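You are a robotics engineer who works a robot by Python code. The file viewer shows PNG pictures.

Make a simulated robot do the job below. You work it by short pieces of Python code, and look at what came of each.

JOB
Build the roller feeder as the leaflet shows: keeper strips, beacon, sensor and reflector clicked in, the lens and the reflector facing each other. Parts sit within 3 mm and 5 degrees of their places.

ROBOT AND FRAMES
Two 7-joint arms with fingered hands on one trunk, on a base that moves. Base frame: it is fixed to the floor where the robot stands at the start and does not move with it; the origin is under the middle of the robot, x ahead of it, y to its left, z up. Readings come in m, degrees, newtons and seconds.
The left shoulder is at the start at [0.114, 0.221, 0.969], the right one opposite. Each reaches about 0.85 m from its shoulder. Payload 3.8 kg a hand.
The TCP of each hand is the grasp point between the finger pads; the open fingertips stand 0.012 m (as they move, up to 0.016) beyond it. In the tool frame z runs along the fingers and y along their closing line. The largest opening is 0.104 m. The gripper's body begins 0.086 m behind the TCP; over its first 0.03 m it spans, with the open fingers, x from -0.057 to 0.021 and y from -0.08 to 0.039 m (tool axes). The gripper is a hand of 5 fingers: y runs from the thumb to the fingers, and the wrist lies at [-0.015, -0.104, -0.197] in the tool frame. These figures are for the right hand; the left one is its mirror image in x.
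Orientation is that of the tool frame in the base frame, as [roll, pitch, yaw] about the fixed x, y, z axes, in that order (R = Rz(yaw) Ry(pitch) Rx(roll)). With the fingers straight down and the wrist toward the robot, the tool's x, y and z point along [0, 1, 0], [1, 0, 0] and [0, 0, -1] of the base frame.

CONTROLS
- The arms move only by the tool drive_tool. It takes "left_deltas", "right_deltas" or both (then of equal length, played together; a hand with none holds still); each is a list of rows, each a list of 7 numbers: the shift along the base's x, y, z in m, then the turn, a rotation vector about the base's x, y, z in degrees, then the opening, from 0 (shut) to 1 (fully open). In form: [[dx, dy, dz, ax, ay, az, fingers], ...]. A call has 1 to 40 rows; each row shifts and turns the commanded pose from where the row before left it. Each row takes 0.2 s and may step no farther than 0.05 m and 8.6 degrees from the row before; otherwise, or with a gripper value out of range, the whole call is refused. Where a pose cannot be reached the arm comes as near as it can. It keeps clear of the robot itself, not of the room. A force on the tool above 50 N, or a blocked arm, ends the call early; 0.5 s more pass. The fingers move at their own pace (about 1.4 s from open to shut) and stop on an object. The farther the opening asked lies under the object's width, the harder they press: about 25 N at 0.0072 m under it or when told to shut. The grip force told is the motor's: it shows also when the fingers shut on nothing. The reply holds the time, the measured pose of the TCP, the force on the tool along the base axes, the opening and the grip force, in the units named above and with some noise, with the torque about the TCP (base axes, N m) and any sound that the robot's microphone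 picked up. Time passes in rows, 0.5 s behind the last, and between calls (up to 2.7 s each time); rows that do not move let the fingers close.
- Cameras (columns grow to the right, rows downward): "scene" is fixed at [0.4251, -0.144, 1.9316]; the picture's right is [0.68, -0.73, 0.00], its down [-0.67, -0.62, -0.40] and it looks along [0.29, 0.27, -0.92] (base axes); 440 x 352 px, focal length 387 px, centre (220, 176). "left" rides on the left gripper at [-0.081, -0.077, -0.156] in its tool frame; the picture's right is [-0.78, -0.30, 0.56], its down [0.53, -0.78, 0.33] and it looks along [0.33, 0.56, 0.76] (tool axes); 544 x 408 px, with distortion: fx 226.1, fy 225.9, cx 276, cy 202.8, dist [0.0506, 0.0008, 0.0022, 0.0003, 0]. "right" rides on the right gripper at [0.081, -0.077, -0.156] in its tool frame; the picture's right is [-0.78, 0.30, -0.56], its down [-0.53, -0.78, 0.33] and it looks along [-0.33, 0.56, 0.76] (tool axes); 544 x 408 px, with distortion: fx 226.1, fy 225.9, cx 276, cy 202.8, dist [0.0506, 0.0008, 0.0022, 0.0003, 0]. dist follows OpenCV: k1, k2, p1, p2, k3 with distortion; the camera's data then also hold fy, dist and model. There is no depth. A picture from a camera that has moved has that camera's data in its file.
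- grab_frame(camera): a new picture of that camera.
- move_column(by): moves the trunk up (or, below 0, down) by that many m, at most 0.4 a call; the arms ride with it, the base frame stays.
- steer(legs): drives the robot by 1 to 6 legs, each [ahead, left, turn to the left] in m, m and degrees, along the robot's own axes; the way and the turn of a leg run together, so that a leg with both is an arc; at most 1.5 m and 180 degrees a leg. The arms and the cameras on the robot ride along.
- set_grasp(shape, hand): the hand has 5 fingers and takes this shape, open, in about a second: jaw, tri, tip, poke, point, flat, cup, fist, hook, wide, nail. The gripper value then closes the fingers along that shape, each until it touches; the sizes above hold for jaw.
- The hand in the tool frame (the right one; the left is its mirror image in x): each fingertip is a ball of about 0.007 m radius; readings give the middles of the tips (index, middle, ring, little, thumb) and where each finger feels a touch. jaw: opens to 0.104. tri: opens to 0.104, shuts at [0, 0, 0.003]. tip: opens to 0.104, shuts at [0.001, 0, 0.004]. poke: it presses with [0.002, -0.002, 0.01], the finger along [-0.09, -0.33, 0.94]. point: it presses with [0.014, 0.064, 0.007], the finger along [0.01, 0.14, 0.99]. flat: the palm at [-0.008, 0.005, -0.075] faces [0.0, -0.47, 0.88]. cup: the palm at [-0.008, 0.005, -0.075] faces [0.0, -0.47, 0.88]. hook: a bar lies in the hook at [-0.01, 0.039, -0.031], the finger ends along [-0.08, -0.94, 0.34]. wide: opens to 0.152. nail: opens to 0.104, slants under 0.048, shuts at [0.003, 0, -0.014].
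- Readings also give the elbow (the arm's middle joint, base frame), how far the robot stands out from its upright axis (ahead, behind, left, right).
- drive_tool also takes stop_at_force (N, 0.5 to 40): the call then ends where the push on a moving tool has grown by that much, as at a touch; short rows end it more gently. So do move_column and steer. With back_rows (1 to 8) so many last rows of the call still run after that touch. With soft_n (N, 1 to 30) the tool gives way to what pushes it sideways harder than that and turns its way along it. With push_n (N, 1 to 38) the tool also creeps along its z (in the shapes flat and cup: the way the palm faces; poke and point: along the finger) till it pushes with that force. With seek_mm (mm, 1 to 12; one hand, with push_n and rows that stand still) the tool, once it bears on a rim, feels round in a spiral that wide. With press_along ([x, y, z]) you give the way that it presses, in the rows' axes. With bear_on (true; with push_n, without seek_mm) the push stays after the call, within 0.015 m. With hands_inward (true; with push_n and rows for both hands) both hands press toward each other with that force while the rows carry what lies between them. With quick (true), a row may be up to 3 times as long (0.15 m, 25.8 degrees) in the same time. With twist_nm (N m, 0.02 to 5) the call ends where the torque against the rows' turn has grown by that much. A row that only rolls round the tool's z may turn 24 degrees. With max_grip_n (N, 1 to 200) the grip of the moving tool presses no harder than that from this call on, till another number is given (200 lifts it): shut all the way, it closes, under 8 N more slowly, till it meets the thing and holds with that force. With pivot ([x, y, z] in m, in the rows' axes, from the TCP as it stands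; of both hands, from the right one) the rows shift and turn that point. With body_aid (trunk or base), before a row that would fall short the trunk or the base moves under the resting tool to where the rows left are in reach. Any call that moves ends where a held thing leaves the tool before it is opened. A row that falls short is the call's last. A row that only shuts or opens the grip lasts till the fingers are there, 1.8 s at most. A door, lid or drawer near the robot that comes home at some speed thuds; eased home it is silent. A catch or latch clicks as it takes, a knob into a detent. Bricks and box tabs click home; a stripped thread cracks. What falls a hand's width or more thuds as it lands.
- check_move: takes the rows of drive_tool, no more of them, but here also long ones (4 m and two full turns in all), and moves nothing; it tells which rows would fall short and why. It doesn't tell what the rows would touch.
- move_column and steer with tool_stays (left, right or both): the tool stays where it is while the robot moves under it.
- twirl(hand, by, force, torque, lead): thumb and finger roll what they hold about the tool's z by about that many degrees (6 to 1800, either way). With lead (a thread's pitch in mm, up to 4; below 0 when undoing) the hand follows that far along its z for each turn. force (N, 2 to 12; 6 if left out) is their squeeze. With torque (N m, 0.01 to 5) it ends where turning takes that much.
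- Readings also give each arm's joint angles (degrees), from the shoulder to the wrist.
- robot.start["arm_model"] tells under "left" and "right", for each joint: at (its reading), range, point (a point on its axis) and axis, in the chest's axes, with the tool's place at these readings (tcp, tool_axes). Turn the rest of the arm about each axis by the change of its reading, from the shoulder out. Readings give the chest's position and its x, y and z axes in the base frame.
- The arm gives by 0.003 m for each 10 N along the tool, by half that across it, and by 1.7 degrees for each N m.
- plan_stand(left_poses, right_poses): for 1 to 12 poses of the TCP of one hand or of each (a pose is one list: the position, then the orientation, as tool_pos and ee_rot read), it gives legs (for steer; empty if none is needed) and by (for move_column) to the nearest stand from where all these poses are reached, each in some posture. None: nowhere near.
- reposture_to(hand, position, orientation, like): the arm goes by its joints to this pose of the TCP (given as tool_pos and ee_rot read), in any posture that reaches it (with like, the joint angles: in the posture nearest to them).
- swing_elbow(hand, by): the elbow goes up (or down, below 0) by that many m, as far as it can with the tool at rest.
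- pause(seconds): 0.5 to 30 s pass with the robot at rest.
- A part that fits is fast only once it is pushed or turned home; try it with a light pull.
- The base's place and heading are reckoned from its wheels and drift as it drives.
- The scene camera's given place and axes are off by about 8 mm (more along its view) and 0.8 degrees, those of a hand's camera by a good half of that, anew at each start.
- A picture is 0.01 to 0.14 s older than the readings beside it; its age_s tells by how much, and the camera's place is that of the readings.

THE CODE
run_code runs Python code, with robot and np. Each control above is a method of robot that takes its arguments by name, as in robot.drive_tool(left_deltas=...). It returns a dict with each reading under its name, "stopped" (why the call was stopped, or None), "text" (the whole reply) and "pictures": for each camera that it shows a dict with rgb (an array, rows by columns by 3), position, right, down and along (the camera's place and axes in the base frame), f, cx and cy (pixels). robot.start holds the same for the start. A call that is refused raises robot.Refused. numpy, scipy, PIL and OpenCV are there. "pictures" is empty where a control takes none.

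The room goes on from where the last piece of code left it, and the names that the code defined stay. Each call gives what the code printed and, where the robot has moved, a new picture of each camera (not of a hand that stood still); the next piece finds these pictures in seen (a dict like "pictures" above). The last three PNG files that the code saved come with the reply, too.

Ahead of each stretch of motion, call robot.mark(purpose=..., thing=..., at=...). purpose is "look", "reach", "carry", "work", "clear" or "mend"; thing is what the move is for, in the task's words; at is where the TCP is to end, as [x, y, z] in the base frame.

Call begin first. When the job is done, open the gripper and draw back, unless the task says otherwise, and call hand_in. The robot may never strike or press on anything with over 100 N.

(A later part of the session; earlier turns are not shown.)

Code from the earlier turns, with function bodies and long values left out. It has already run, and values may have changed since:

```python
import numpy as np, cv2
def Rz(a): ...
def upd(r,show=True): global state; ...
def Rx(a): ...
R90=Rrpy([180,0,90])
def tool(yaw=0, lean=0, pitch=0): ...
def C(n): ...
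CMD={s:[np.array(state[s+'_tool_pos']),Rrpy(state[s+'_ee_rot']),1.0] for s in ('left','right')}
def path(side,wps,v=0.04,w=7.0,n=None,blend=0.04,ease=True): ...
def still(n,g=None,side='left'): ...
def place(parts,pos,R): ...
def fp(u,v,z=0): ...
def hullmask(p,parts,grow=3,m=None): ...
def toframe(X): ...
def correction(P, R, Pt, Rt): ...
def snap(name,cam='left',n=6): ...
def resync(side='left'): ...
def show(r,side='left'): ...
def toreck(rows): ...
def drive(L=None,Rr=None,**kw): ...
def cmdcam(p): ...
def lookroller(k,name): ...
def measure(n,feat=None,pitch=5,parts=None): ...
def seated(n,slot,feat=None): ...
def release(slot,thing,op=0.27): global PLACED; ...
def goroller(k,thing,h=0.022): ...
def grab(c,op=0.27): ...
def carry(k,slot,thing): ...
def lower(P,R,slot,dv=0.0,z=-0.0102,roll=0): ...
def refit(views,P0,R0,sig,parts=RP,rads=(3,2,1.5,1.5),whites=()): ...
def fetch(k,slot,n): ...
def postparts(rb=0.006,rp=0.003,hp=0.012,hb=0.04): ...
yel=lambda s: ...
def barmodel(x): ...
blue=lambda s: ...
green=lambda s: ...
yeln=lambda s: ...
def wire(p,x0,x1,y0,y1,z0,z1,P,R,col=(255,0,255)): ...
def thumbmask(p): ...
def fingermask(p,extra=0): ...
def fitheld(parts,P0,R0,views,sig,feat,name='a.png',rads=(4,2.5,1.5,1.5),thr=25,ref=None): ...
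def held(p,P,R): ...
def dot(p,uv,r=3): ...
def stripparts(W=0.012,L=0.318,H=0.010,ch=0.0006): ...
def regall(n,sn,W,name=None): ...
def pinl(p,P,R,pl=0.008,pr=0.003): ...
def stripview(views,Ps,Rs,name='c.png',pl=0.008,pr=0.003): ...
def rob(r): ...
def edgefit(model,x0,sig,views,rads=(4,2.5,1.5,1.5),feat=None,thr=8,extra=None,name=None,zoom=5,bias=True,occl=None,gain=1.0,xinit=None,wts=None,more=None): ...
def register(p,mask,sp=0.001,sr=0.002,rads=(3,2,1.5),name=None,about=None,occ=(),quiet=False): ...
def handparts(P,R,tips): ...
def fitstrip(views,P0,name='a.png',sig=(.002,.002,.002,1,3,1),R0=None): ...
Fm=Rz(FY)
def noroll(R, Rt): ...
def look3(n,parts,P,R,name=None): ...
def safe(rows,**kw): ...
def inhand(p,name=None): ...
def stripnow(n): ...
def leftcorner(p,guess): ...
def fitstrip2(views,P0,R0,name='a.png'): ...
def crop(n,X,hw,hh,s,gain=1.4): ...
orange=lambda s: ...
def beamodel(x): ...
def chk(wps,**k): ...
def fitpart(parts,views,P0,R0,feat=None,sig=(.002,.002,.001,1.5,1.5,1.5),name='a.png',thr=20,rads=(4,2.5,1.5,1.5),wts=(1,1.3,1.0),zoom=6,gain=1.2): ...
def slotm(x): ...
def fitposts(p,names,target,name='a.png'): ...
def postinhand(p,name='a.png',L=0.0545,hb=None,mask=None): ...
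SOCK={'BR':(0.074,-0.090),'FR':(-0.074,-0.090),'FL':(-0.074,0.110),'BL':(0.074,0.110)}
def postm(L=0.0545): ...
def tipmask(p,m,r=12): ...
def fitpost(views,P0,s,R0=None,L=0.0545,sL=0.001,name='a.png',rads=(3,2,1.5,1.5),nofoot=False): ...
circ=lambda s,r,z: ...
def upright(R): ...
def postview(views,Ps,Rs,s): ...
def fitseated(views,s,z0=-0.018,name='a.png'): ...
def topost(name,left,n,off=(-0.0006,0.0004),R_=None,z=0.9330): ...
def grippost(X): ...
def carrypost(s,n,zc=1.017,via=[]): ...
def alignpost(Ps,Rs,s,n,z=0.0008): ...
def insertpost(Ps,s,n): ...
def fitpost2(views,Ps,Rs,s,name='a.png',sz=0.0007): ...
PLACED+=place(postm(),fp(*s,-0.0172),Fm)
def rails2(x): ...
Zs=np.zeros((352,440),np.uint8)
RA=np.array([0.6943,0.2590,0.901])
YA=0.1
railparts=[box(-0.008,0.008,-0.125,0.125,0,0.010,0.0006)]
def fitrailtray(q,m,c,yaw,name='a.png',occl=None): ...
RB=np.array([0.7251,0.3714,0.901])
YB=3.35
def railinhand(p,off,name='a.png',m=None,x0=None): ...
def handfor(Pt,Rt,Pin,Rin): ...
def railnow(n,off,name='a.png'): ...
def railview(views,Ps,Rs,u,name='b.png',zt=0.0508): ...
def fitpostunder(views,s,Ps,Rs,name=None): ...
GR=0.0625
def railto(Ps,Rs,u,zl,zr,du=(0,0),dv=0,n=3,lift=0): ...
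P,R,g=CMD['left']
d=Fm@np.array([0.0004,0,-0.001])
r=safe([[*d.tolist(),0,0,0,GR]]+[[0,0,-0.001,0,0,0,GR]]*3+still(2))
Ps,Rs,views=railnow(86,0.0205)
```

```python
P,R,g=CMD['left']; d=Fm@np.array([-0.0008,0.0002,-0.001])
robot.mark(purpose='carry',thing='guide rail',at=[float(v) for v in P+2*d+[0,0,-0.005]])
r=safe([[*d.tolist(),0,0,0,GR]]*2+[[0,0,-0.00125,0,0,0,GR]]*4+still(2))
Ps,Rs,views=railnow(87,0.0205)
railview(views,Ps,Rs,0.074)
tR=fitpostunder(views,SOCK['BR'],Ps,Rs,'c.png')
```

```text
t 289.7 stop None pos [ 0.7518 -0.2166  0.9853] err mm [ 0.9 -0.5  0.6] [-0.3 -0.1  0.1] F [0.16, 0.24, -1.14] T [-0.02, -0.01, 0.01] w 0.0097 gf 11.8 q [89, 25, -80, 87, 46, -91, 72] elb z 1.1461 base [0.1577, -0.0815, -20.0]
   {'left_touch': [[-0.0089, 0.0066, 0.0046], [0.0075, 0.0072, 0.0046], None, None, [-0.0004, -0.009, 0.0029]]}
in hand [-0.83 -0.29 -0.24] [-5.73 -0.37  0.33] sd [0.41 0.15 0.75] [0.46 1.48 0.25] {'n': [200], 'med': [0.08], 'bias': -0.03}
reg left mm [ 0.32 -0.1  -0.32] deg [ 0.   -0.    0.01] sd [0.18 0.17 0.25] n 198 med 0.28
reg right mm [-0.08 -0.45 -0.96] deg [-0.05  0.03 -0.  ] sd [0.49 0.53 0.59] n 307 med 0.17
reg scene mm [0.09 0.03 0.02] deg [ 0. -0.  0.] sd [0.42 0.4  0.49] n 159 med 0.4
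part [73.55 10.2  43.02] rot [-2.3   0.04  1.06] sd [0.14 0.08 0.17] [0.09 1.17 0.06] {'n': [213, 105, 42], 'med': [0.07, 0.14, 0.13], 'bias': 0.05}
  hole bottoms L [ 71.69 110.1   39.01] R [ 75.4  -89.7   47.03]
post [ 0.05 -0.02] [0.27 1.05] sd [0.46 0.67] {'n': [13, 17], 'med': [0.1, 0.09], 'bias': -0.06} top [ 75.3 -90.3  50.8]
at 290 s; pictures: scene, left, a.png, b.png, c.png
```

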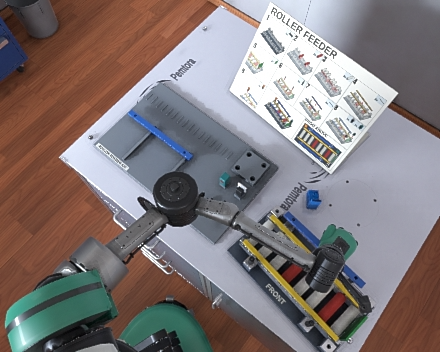

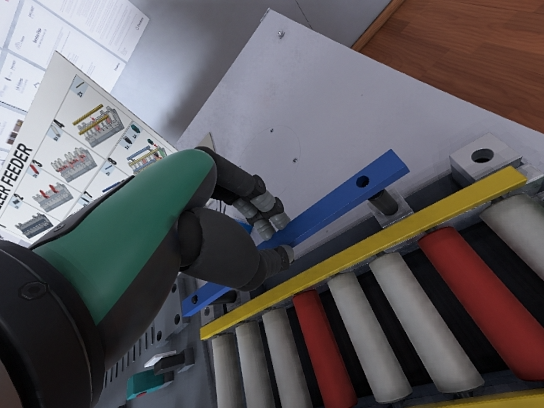

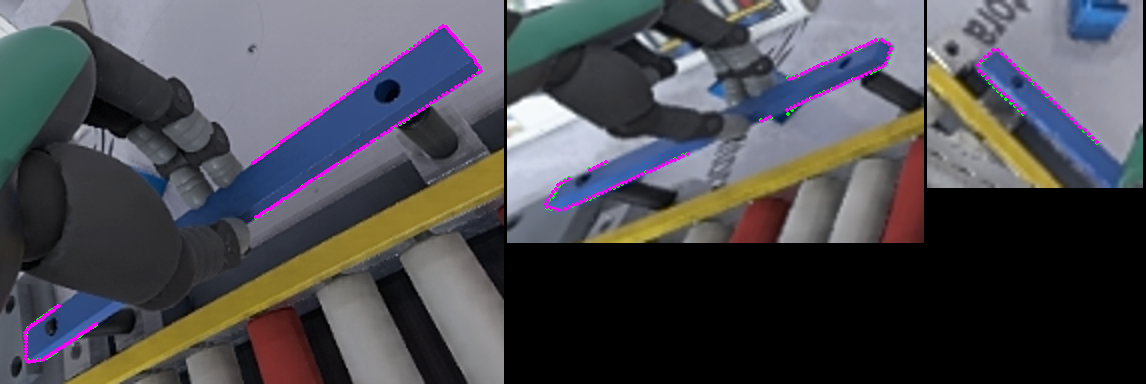

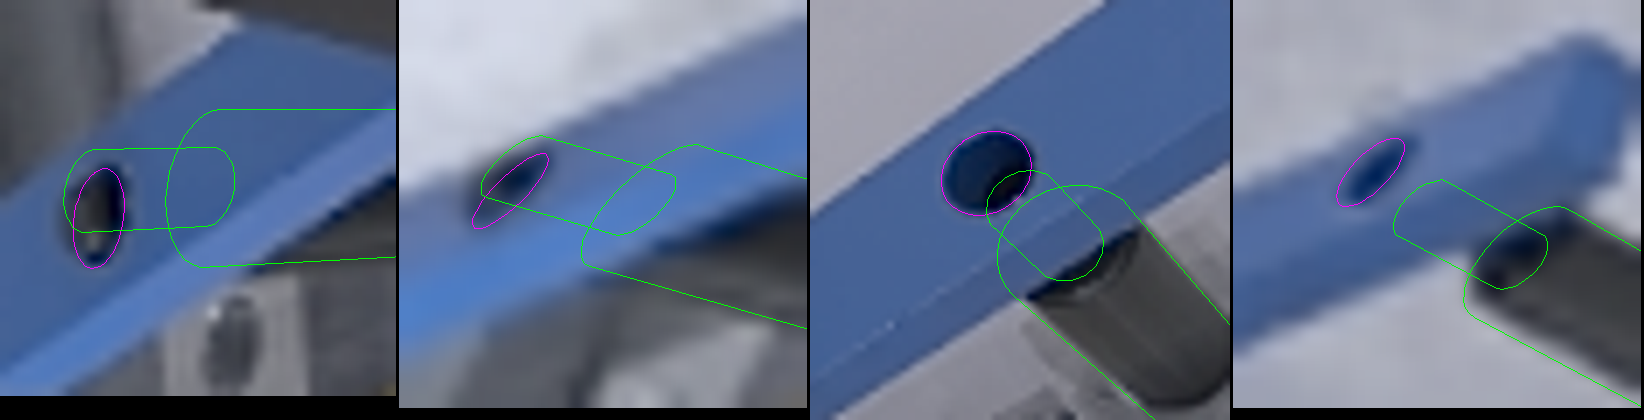

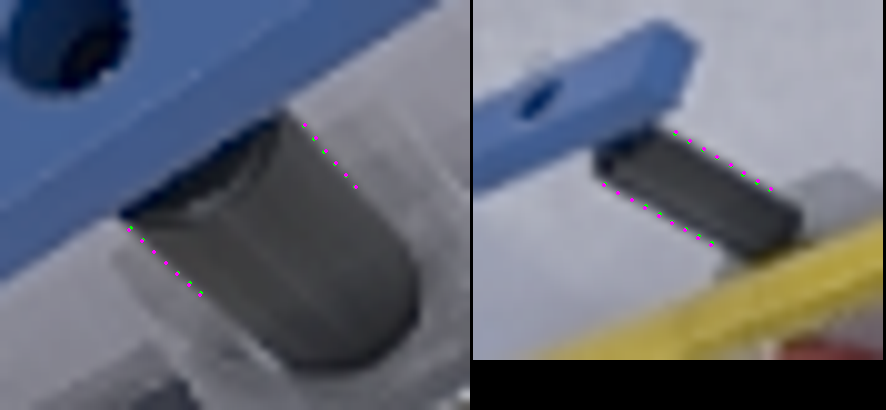

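```python
rows=railto(Ps,Rs,0.074,0.0378,0.0372,n=6)
r=safe(rows+still(2),stop_at_force=4)
Ps,Rs,views=railnow(88,0.0205)
railview(views,Ps,Rs,0.074)
```

```text
t 291.5 stop None pos [ 0.7516 -0.2171  0.9798] err mm [ 0.6 -0.3  1.4] [-0.4 -0.3  0.3] F [0.4, -0.06, 1.81] T [0.0, 0.0, 0.02] w 0.01 gf 12.2 q [89, 24, -81, 86, 45, -92, 71] elb z 1.1466 base [0.1577, -0.0815, -20.0]
   {'left_touch': [[-0.0091, 0.0067, 0.004], [0.0084, 0.0069, 0.0044], None, None, [-0.0006, -0.0093, 0.0034]]}
in hand [-0.75 -0.12 -0.11] [-5.79 -0.31  0.17] sd [0.41 0.15 0.75] [0.47 1.48 0.25] {'n': [198], 'med': [0.08], 'bias': -0.01}
reg left mm [-0.96  0.39 -0.12] deg [ 0.02  0.   -0.01] sd [0.19 0.16 0.24] n 180 med 0.21
reg right mm [-0.14 -0.42 -0.98] deg [-0.05  0.04 -0.  ] sd [0.49 0.52 0.59] n 299 med 0.14
reg scene mm [0.08 0.02 0.02] deg [ 0. -0.  0.] sd [0.42 0.4  0.49] n 155 med 0.38
part [73.6   9.76 38.73] rot [-0.27 -0.3  -0.1 ] sd [0.14 0.08 0.18] [0.09 1.21 0.06] {'n': [209, 103, 46], 'med': [0.07, 0.08, 0.16], 'bias': 0.04}
  hole bottoms L [ 73.77 109.76  38.27] R [ 73.42 -90.24  39.2 ]
at 292 s; pictures: scene, left, a.png, b.png
```

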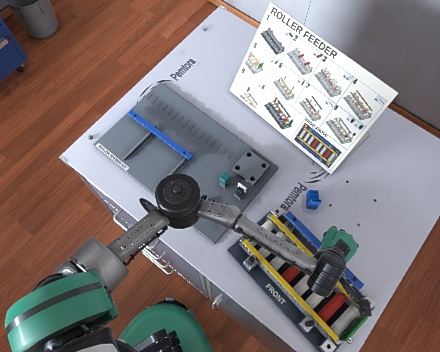

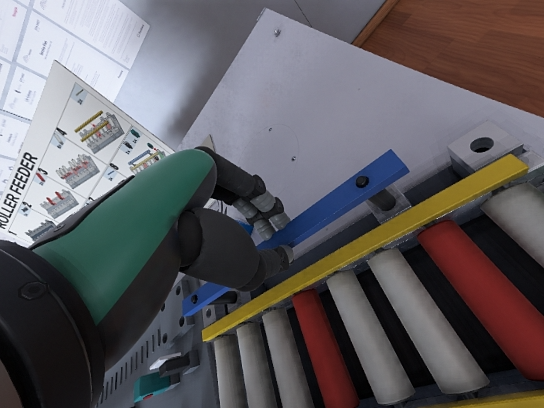

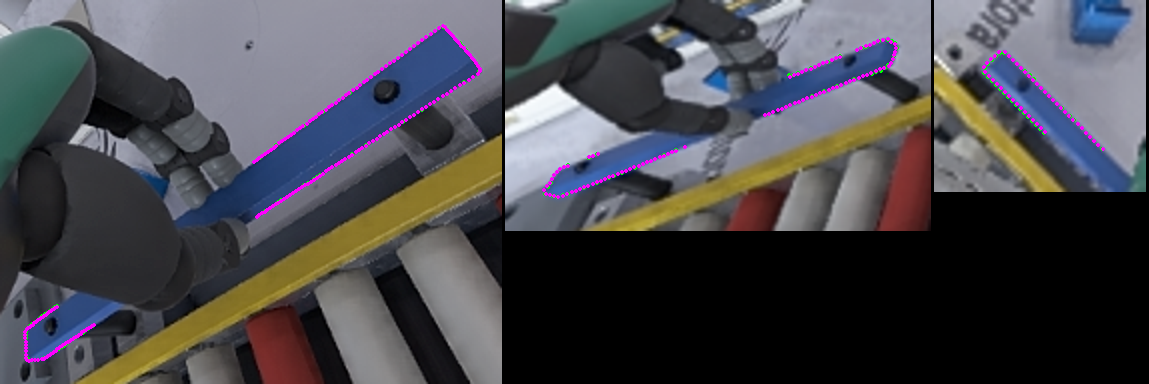

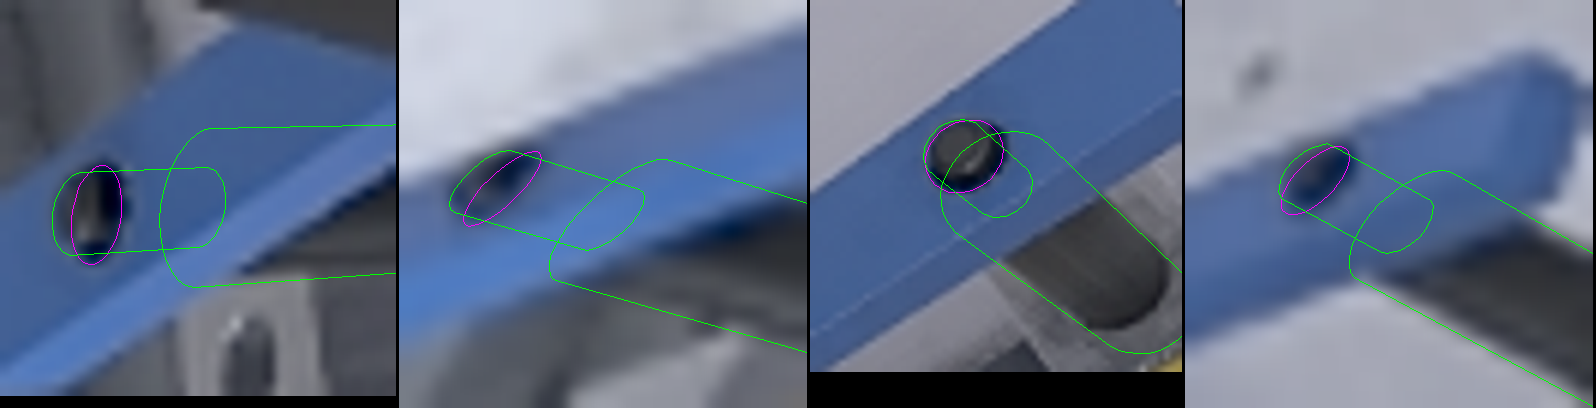

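```python
P,R,g=CMD['left']
robot.mark(purpose='clear',thing='guide rail',at=[float(P[0]),float(P[1]),1.02])
r=drive([[0,0,0.0005,0,0,0,0.2]])
P0=fp(0.074,0.010,0.038); views=look3(89,railparts,P0,Fm)
vv=[(views[0][0],fingermask(views[0][0])),views[1],views[2]]
Ps,Rs=fitpart(railparts,vv,P0,Fm,blue,sig=(.002,.002,.001,1,1.5,1),rads=(3,2,1.5,1.5),zoom=4)
print('  hole bottoms L',(toframe(Ps+Rs@[0,0.1,0])*1000).round(2),'R',(toframe(Ps+Rs@[0,-0.1,0])*1000).round(2))
tL=fitpostunder(views,SOCK['BL'],Ps,Rs); tR=fitpostunder(views,SOCK['BR'],Ps,Rs)
x=fitrailtray(C('S_89'),Zs,RB,YB,name='b.png')
x0=fitrailtray(C('S_62'),hullmask(C('S_62'),place(railparts,RA-[0,0,0.01],Rz(YA)),1,Zs),RB,YB,name='c.png')
```

```text
t 293.0 stop None pos [ 0.7505 -0.2181  0.9788] err mm [-0.5 -1.3 -0.1] [-0.4 -0.2  0.3] F [-0.8, 0.6, 1.2] T [-0.01, -0.04, 0.01] w 0.0199 gf 0.0 q [89, 24, -81, 86, 45, -92, 71] elb z 1.1466 base [0.1577, -0.0815, -20.0]
reg left mm [-0.09 -1.14 -0.28] deg [-0.    0.    0.01] sd [0.2  0.17 0.24] n 174 med 0.3
reg right mm [-0.11 -0.44 -1.03] deg [-0.05  0.04 -0.  ] sd [0.49 0.52 0.59] n 307 med 0.16
reg scene mm [0.08 0.02 0.02] deg [ 0. -0.  0.] sd [0.42 0.4  0.49] n 154 med 0.39
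part [73.6   9.7  38.38] rot [-0.24  0.06 -0.07] sd [0.14 0.08 0.18] [0.09 1.19 0.06] {'n': [215, 96, 46], 'med': [0.07, 0.12, 0.24], 'bias': 0.05}
  hole bottoms L [ 73.72 109.7   37.95] R [ 73.48 -90.3   38.8 ]
post [0.05 0.01] [-0.32  0.93] sd [1.7  0.83] {'n': [12, 14], 'med': [0.29, 0.11], 'bias': -0.02} top [ 75.2 110.4  50.8]
post [ 0.02 -0.02] [0.57 0.43] sd [0.67 0.94] {'n': [6, 10], 'med': [0.16, 0.1], 'bias': -0.04} top [ 74.5 -90.7  50.8]
[0.7248 0.3723 0.9009 3.417 ] [0.0004 0.0013 0.001  0.1594] {'n': [110], 'med': [0.09], 'bias': 0.16}
[0.7253 0.3721 0.901  3.45  ] [0.0004 0.0013 0.001  0.1611] {'n': [110], 'med': [0.1], 'bias': 0.13}
at 293 s; pictures: scene, left, a.png, b.png, c.png
```

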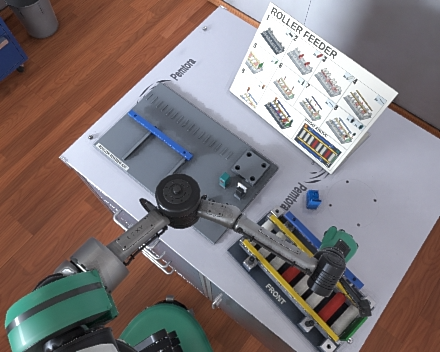

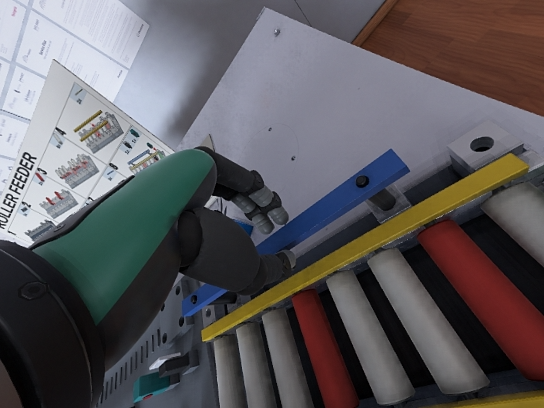

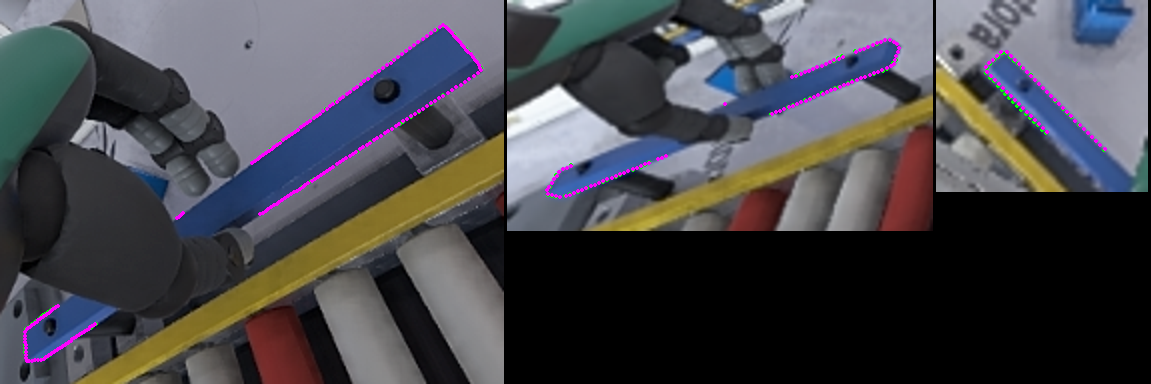

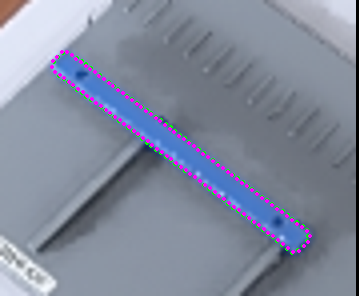

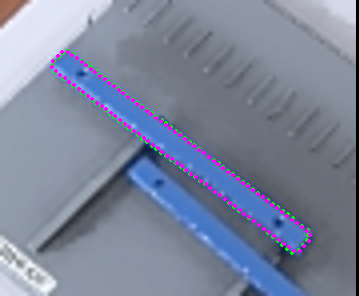

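```python
PLACED+=place(railparts,fp(0.0738,0.010,0.038),Fm)
P,R,g=CMD['left']
RB=np.array([0.7250,0.3718,0.901]); YB=3.4
Rr_=tool(YB-0.4,0); pre=np.array([0.7265,0.372,0.922])
robot.mark(purpose='reach',thing='guide rail',at=[float(v) for v in pre])
rows=path('left',[(np.r_[P[:2],1.025],R,0.2),(pre+[0,-0.01,0.065],Rr_,0.2),(pre,Rr_,0.2)],v=0.04,w=7.5,blend=0.025)
print(len(rows)); r=safe(rows+still(2,0.2))
p=snap('L90'); qc=cmdcam(p)
x=fitrailtray(qc,fingermask(p),RB+[0.0015,0,0.001],YB)
```

```text
19
t 297.4 stop None pos [0.7263 0.3701 0.9218] err mm [-0.2 -1.9 -0.2] [0.2 0.  0.1] F [0.1, -0.02, -0.72] T [0.02, -0.01, 0.02] w 0.0199 gf 0.1 q [80, 111, -88, 101, 82, -40, 19] elb z 1.1962 base [0.1576, -0.0815, -20.0]
[0.7269 0.3734 0.9008 3.3446] [0.0001 0.0001 0.0003 0.0335] {'n': [247], 'med': [0.05], 'bias': 0.16}
at 297 s; pictures: scene, left, a.png
```

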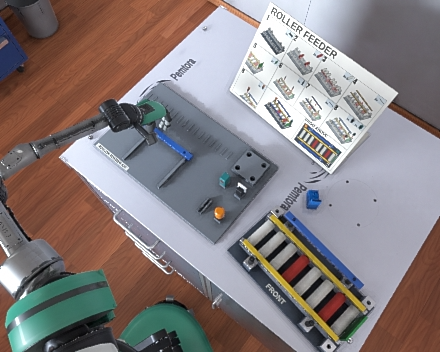

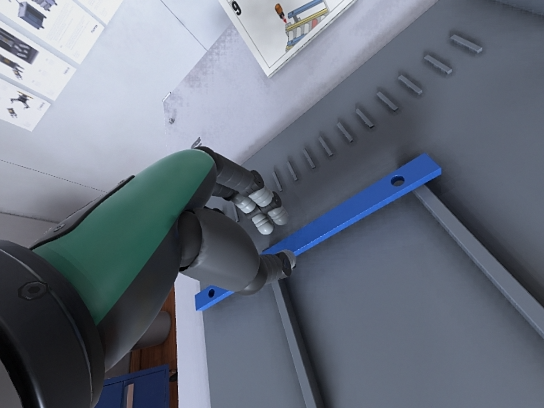

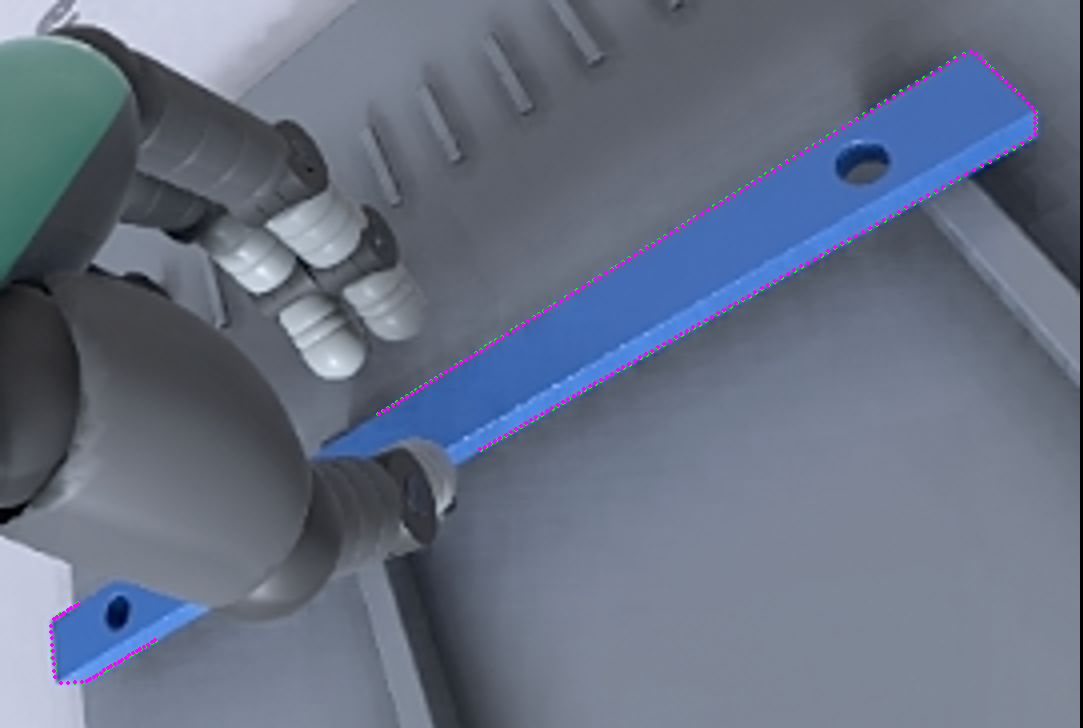

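```python
tg=np.array([0.7274,0.3734,0.9002]); Rr_=tool(3.3,0); GR=0.072
robot.mark(purpose='reach',thing='guide rail',at=[float(v) for v in tg])
rows=path('left',[(tg+[0,0,0.011],Rr_,0.2),(tg,Rr_,0.2)],v=0.008,blend=0.005)
r=safe(rows+[[0,0,0,0,0,0,GR]]+still(2,GR))
print(r['left_fingertips'])
p=snap('L91'); Pin,Rin=railinhand(p,0.0)
```

```text
t 300.2 stop None pos [0.7274 0.3732 0.8997] err mm [-0.  -0.2 -0.5] [0.2 0.  0.2] F [0.17, -0.33, -0.03] T [0.0, 0.02, -0.01] w 0.0129 gf 18.7 q [79, 110, -91, 99, 80, -36, 21] elb z 1.1963 base [0.1577, -0.0815, -20.0]
   {'left_touch': [[-0.008, 0.0096, 0.0028], [0.0078, 0.0089, 0.0027], None, None, [0.0006, -0.0069, 0.0027]]}
[[-0.0082, 0.0133, 0.0034], [0.0084, 0.0132, 0.0037], [0.0252, -0.007, -0.0636], [0.0361, -0.0068, -0.0694], [-0.0004, -0.0121, 0.0016]]
in hand [1.99 0.75 1.51] [-0.62  0.98  0.59] sd [0.25 0.25 0.4 ] [0.26 1.2  0.14] {'n': [253], 'med': [0.05], 'bias': 0.12}
at 300 s; pictures: scene, left, a.png
```

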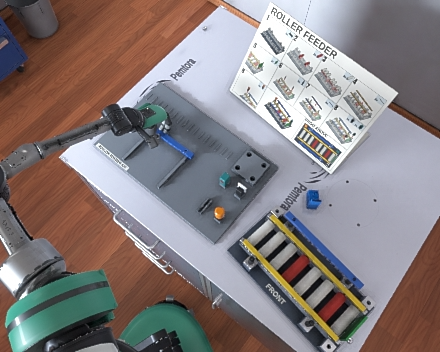

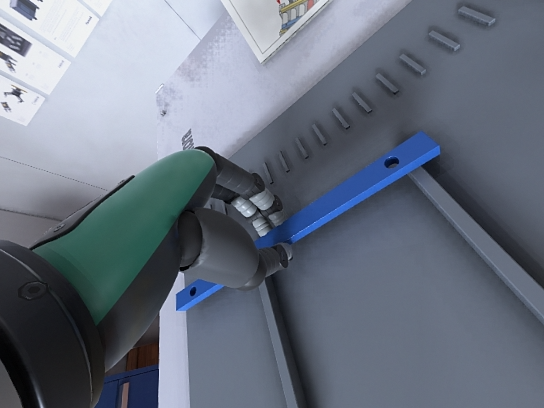

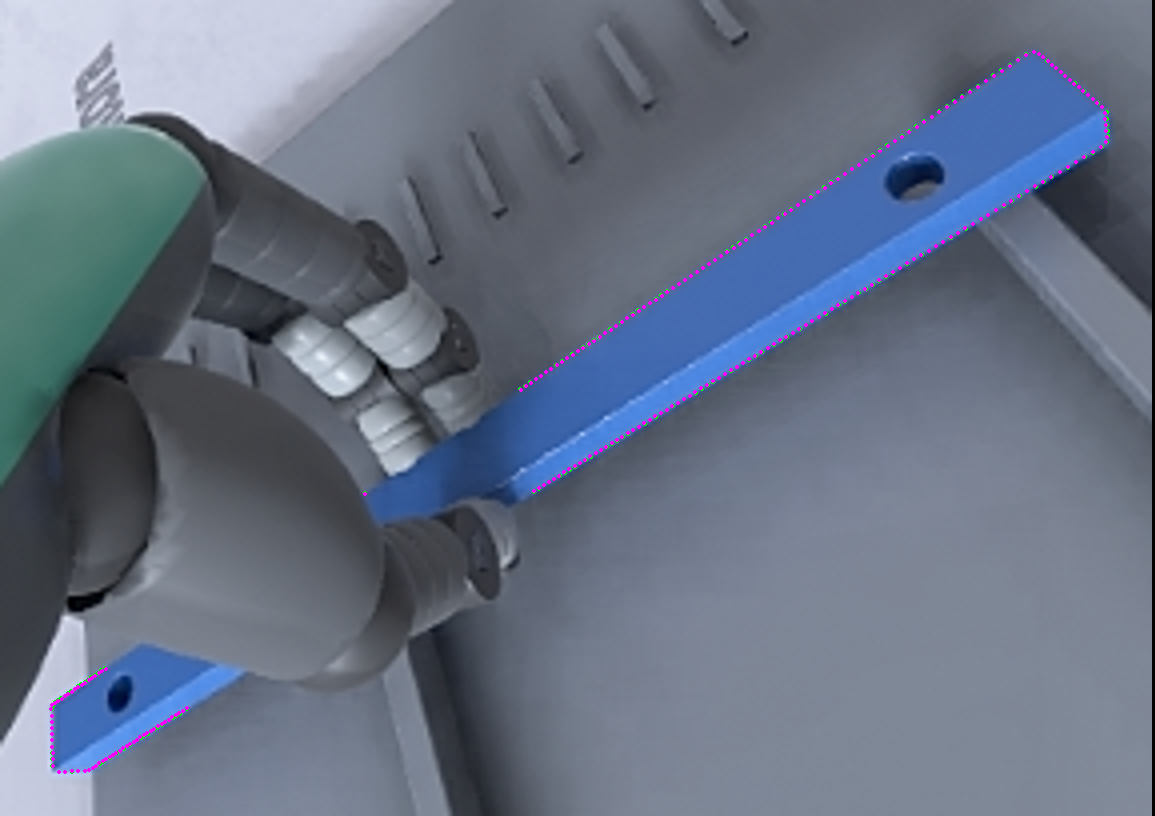

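```python
P,R,g=CMD['left']
Pt=fp(-0.074,0.010,0.0508+0.008)
Ph,Rh=handfor(Pt,Fm@Rx(1.0),Pin,R90.T@Rx(-0.6)@Rz(0.59)); Ph=Ph+[0.001,0,0.001]
robot.mark(purpose='carry',thing='guide rail',at=[float(v) for v in Ph])
rows=path('left',[(np.r_[P[:2],1.015],R,GR),(np.array([0.69,0.03,1.015]),tool(-3),GR),(np.r_[Ph[:2],1.015],Rh,GR),(Ph,Rh,GR)],v=0.03,blend=0.03)
print(len(rows)); r=safe(rows+still(3,GR))
Ps,Rs,views=railnow(92,0.0007)
railview(views,Ps,Rs,-0.074)
```

```text
26
t 306.1 stop None pos [ 0.6048 -0.1841  0.9971] err mm [ 0.8 -1.2  0.1] [-0.3  0.1  0.4] F [0.03, -0.4, -0.92] T [-0.01, 0.02, -0.02] w 0.0124 gf 16.4 q [88, 35, -78, 122, 50, -105, 92] elb z 1.1438 base [0.1576, -0.0815, -20.0]
   {'left_touch': [[-0.0089, 0.008, 0.003], [0.0099, 0.009, 0.0045], None, None, [-0.0001, -0.0073, 0.0029]]}
in hand [ 1.65 -0.17  1.29] [-1.02  0.92 -0.81] sd [0.26 0.26 0.44] [0.28 1.23 0.14] {'n': [245], 'med': [0.07], 'bias': 0.1}
reg left mm [-0.21 -0.15 -0.37] deg [ 0.01  0.   -0.01] sd [0.23 0.19 0.42] n 328 med 0.21
reg right mm [-0.14 -0.41 -1.02] deg [-0.05  0.04 -0.  ] sd [0.49 0.52 0.59] n 299 med 0.16
reg scene mm [0.07 0.02 0.02] deg [ 0. -0.  0.] sd [0.38 0.36 0.48] n 231 med 0.25
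part [-73.74   7.14  58.59] rot [ 0.56  1.68 -0.86] sd [0.12 0.08 0.13] [0.08 1.12 0.05] {'n': [247, 108, 54], 'med': [0.1, 0.1, 0.14], 'bias': 0.09}
  hole bottoms L [-72.22 107.12  59.54] R [-75.26 -92.84  57.63]
at 306 s; pictures: scene, left, a.png, b.png
```

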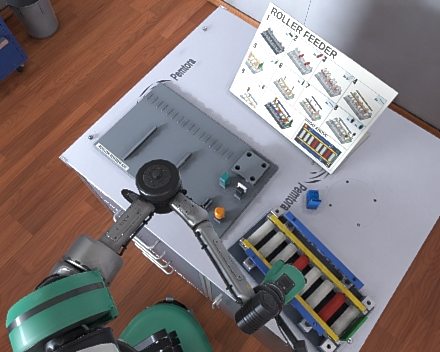

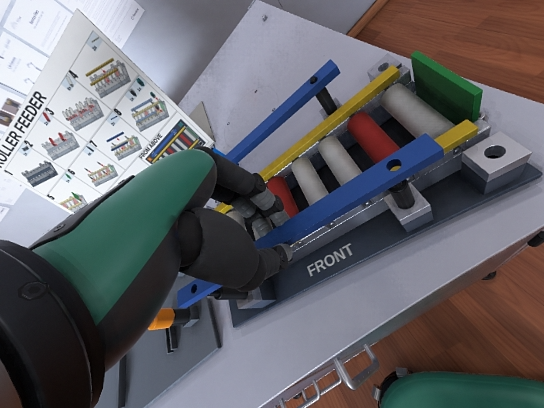

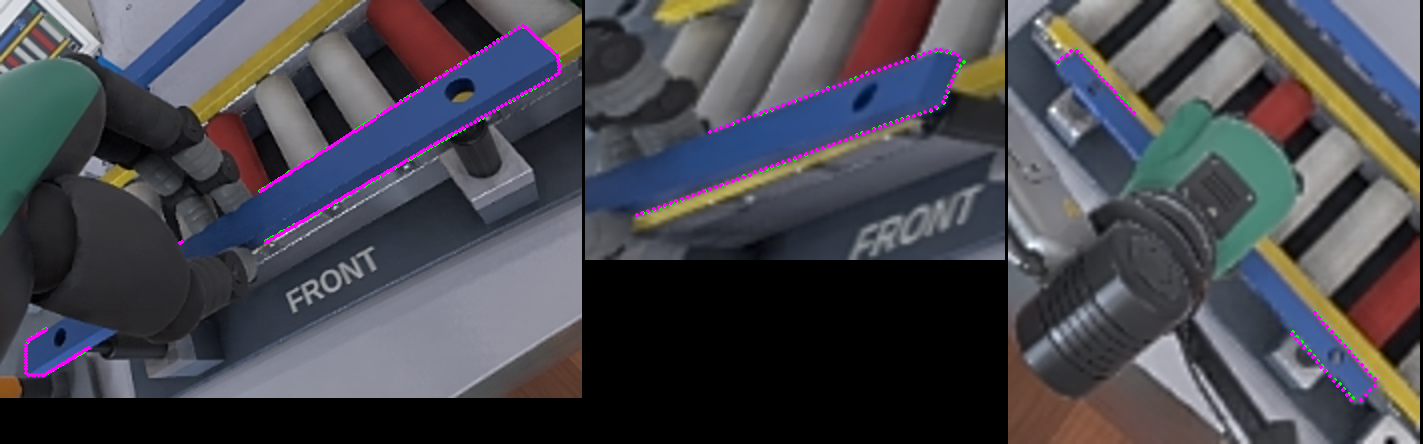

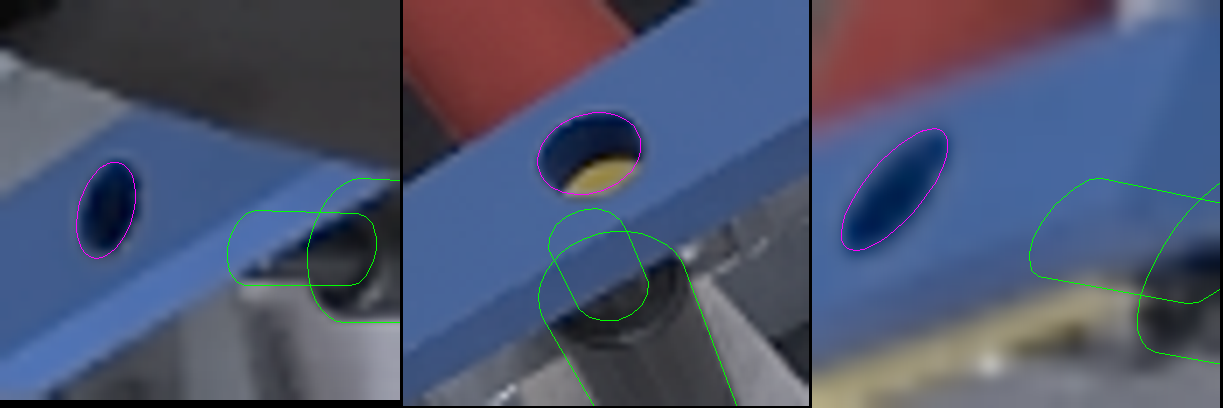

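```python
r=safe(railto(Ps,Rs,-0.074,0.0555,0.0532,n=4)+still(2))
Ps,Rs,views=railnow(93,0.0)
railview(views,Ps,Rs,-0.074)
tL=fitpostunder(views,SOCK['FL'],Ps,Rs); tR=fitpostunder(views,SOCK['FR'],Ps,Rs)
```

```text
t 307.6 stop None pos [ 0.6042 -0.1807  0.9929] err mm [ 0.2 -0.7  0.1] [-0.1 -0.2 -0.2] F [-0.02, 0.3, -1.16] T [0.01, -0.01, -0.02] w 0.0126 gf 19.3 q [88, 35, -79, 122, 50, -105, 92] elb z 1.1376 base [0.1577, -0.0815, -20.0]
   {'left_touch': [[-0.0069, 0.0084, 0.0037], [0.0086, 0.0078, 0.0034], None, None, [0.0002, -0.0077, 0.0029]]}
in hand [1.47 0.81 1.33] [-0.6   0.95 -0.44] sd [0.26 0.27 0.44] [0.28 1.23 0.15] {'n': [252], 'med': [0.06], 'bias': 0.11}
reg left mm [ 0.14 -0.46 -0.48] deg [0.01 0.01 0.  ] sd [0.24 0.2  0.43] n 312 med 0.25
reg right mm [-0.12 -0.54 -1.02] deg [-0.05  0.03 -0.  ] sd [0.49 0.52 0.59] n 300 med 0.16
reg scene mm [0.07 0.02 0.02] deg [ 0. -0.  0.] sd [0.38 0.36 0.48] n 232 med 0.26
part [-74.64  11.19  54.41] rot [ 1.19  1.54 -0.07] sd [0.12 0.08 0.14] [0.08 1.11 0.05] {'n': [250, 114, 51], 'med': [0.15, 0.24, 0.2], 'bias': 0.01}
  hole bottoms L [-74.49 111.17  56.48] R [-74.79 -88.79  52.34]
post [ 0.03 -0.02] [0.79 0.69] sd [1.01 0.64] {'n': [6], 'med': [0.1], 'bias': -0.01} top [-73.2 109.   50.8]
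post [ 0.06 -0.1 ] [0.26 0.12] sd [0.42 0.46] {'n': [13, 21], 'med': [0.14, 0.08], 'bias': -0.05} top [-73.8 -90.4  50.8]
at 308 s; pictures: scene, left, a.png, b.png
```

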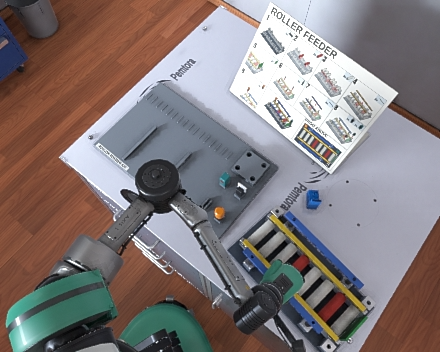

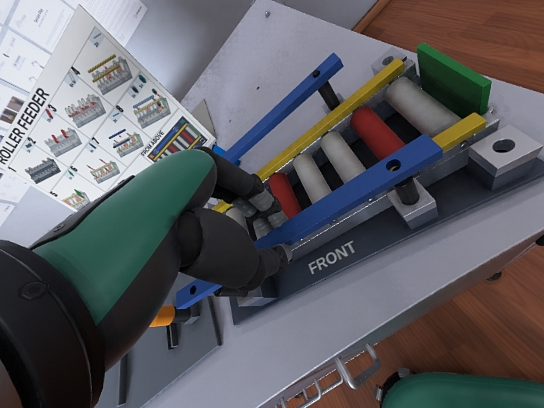

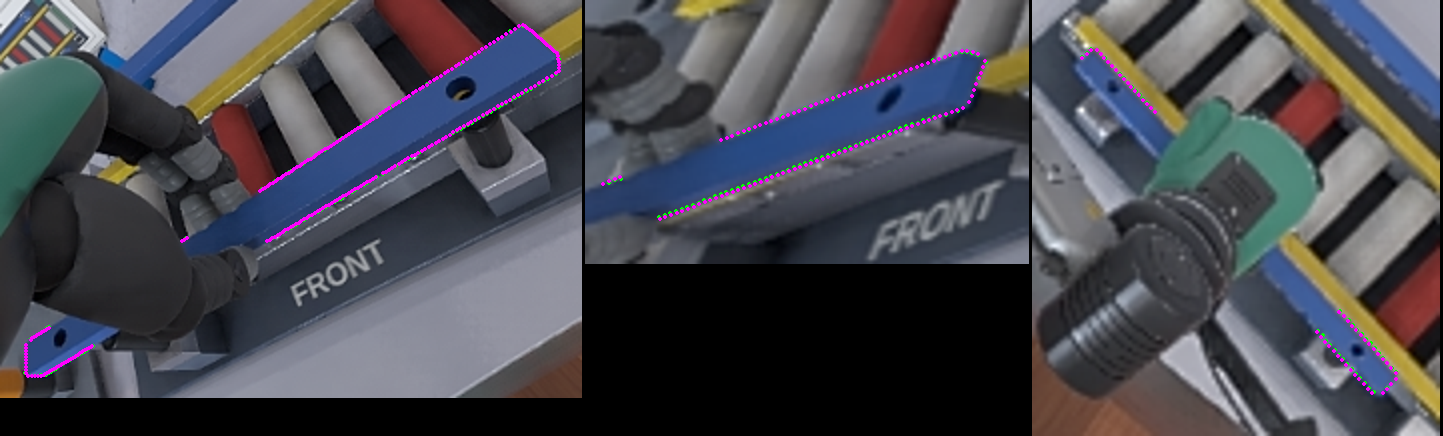

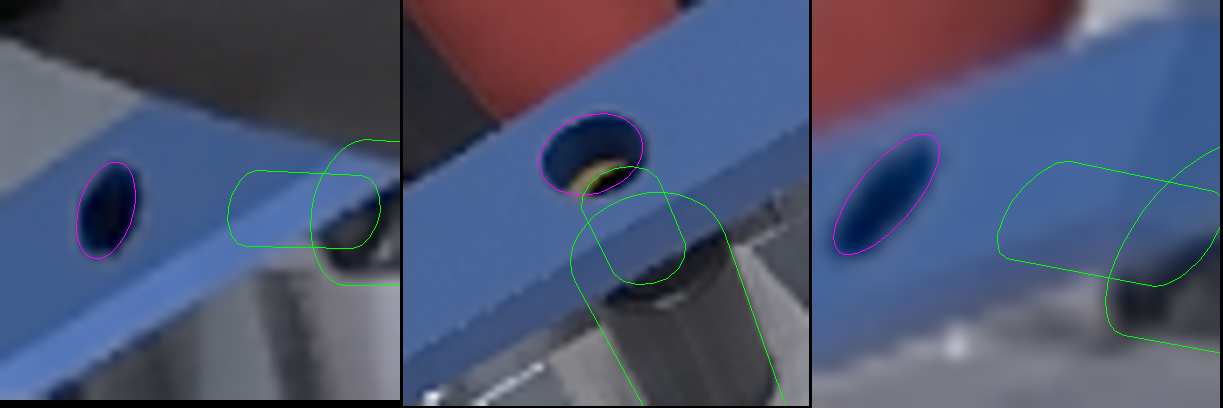

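```python
P,R,g=CMD['left']; d=Fm@np.array([0.0007,-0.0012,0])
robot.mark(purpose='carry',thing='guide rail',at=[float(v) for v in P+d+[0,0,-0.0075]])
r=safe([[*d.tolist(),0,0,0,GR],[0,0,-0.0005,0,0,0,GR]]+[[0,0,-0.0014,0,0,0,GR]]*5+still(2))
Ps,Rs,views=railnow(94,0.0)
railview(views,Ps,Rs,-0.074)
tL=fitpostunder(views,SOCK['FL'],Ps,Rs); tR=fitpostunder(views,SOCK['FR'],Ps,Rs)
```

```text
t 309.5 stop None pos [ 0.6045 -0.1815  0.9845] err mm [-0.1 -0.2 -0.8] [-0.1 -0.2 -0.2] F [0.22, -0.27, -1.25] T [0.0, 0.0, -0.02] w 0.0126 gf 18.5 q [87, 35, -80, 122, 48, -104, 93] elb z 1.1389 base [0.1576, -0.0815, -20.0]
   {'left_touch': [[-0.0072, 0.0075, 0.0029], [0.0082, 0.0082, 0.0033], None, None, [-0.0001, -0.0078, 0.003]]}
in hand [1.65 0.73 1.21] [-0.39  0.62 -0.56] sd [0.26 0.27 0.44] [0.28 1.25 0.15] {'n': [249], 'med': [0.07], 'bias': 0.11}
reg left mm [-1.29 -0.55 -0.24] deg [ 0.    0.   -0.01] sd [0.23 0.19 0.4 ] n 309 med 0.28
reg right mm [-0.11 -0.46 -1.01] deg [-0.05  0.03 -0.  ] sd [0.49 0.52 0.59] n 301 med 0.16
reg scene mm [0.07 0.02 0.02] deg [ 0. -0.  0.] sd [0.38 0.36 0.48] n 229 med 0.24
part [-73.36  10.06  46.8 ] rot [ 1.38  0.33 -0.31] sd [0.12 0.08 0.14] [0.08 1.14 0.05] {'n': [249, 115, 52], 'med': [0.08, 0.18, 0.17], 'bias': 0.12}
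  hole bottoms L [-72.82 110.03  49.2 ] R [-73.9  -89.91  44.39]
post [ 0.08 -0.03] [0.52 1.21] sd [1.85 0.89] {'n': [12], 'med': [0.17], 'bias': -0.01} top [-72.5 109.4  50.8]
post [ 0.05 -0.04] [0.28 0.32] sd [0.48 0.49] {'n': [9, 18], 'med': [0.1, 0.07], 'bias': -0.02} top [-73.6 -90.4  50.8]
at 310 s; pictures: scene, left, a.png, b.png
```

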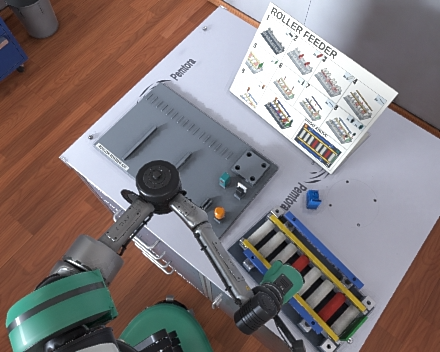

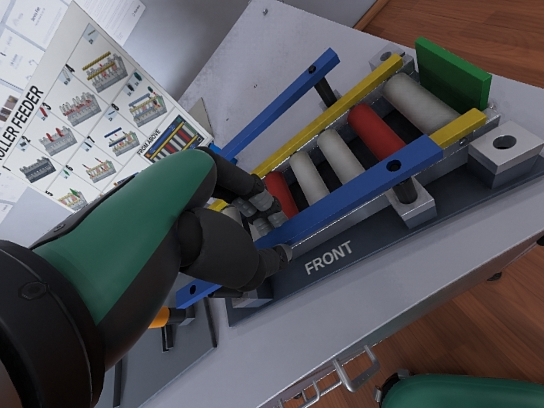

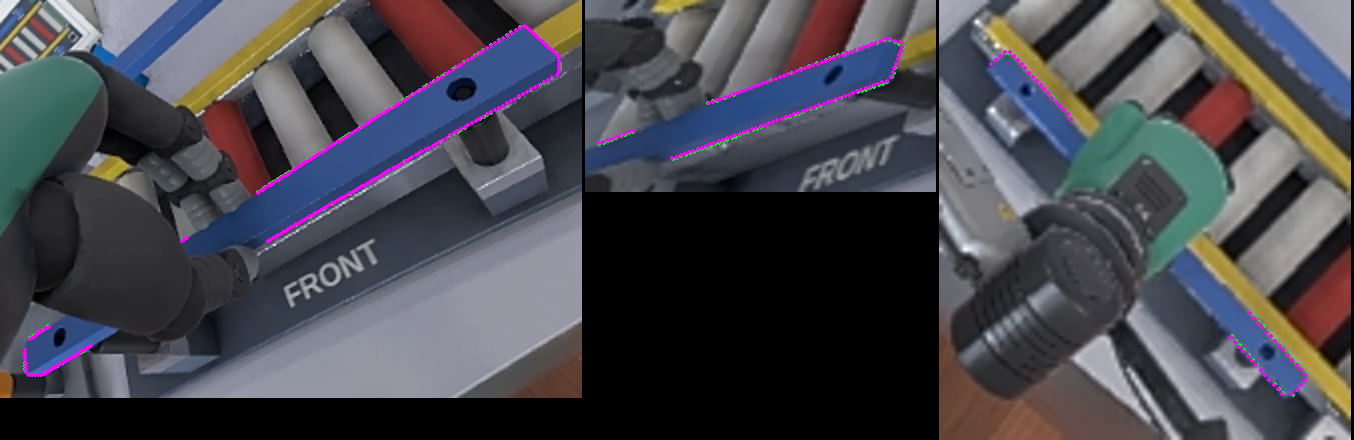

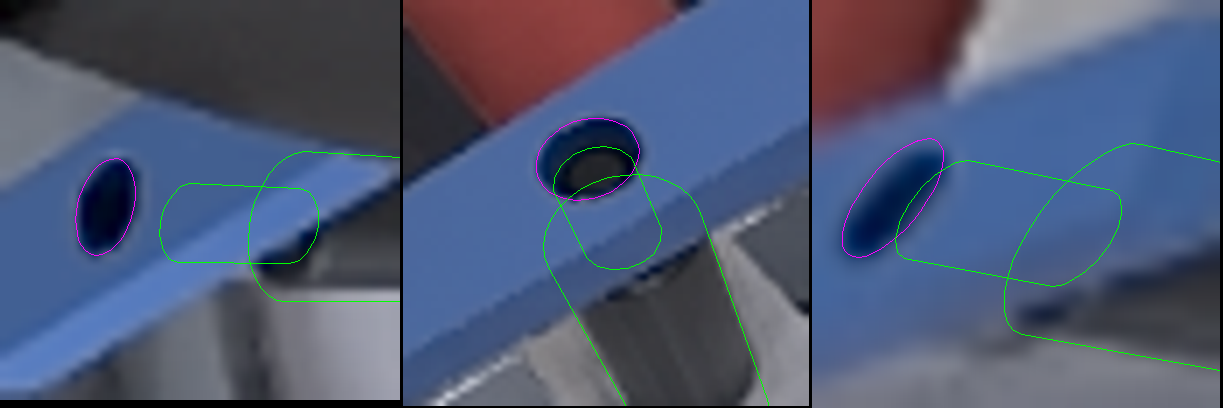

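```python
r=safe(railto(Ps,Rs,-0.074,0.0376,0.0376,n=7)+still(2),stop_at_force=4)
Ps,Rs,views=railnow(95,0.0)
railview(views,Ps,Rs,-0.074)
```

```text
t 311.5 stop None pos [ 0.6048 -0.1812  0.9761] err mm [ 0.9 -0.1  0. ] [ 0.3  0.1 -0. ] F [-0.12, 0.13, 0.41] T [-0.02, -0.01, -0.02] w 0.0126 gf 19.2 q [86, 36, -80, 122, 47, -103, 94] elb z 1.1307 base [0.1577, -0.0815, -20.0]
   {'left_touch': [[-0.0067, 0.0086, 0.0024], [0.0081, 0.0076, 0.0034], None, None, [-0.0003, -0.0075, 0.0029]]}
in hand [1.65 0.73 1.27] [-0.97  0.71 -0.76] sd [0.25 0.26 0.43] [0.27 1.23 0.14] {'n': [249], 'med': [0.06], 'bias': 0.12}
reg left mm [-0.28 -0.33 -0.56] deg [ 0.01  0.   -0.02] sd [0.21 0.19 0.37] n 294 med 0.24
reg right mm [-0.14 -0.48 -1.04] deg [-0.05  0.04 -0.  ] sd [0.49 0.52 0.59] n 293 med 0.15
reg scene mm [0.07 0.02 0.02] deg [ 0. -0.  0.] sd [0.38 0.36 0.48] n 239 med 0.27
part [-74.03  10.23  37.92] rot [-0.25  1.32  0.09] sd [0.12 0.08 0.14] [0.08 1.14 0.05] {'n': [248, 115, 54], 'med': [0.06, 0.1, 0.29], 'bias': 0.11}
  hole bottoms L [-74.19 110.23  37.49] R [-73.86 -89.77  38.35]
at 312 s; pictures: scene, left, a.png, b.png
```

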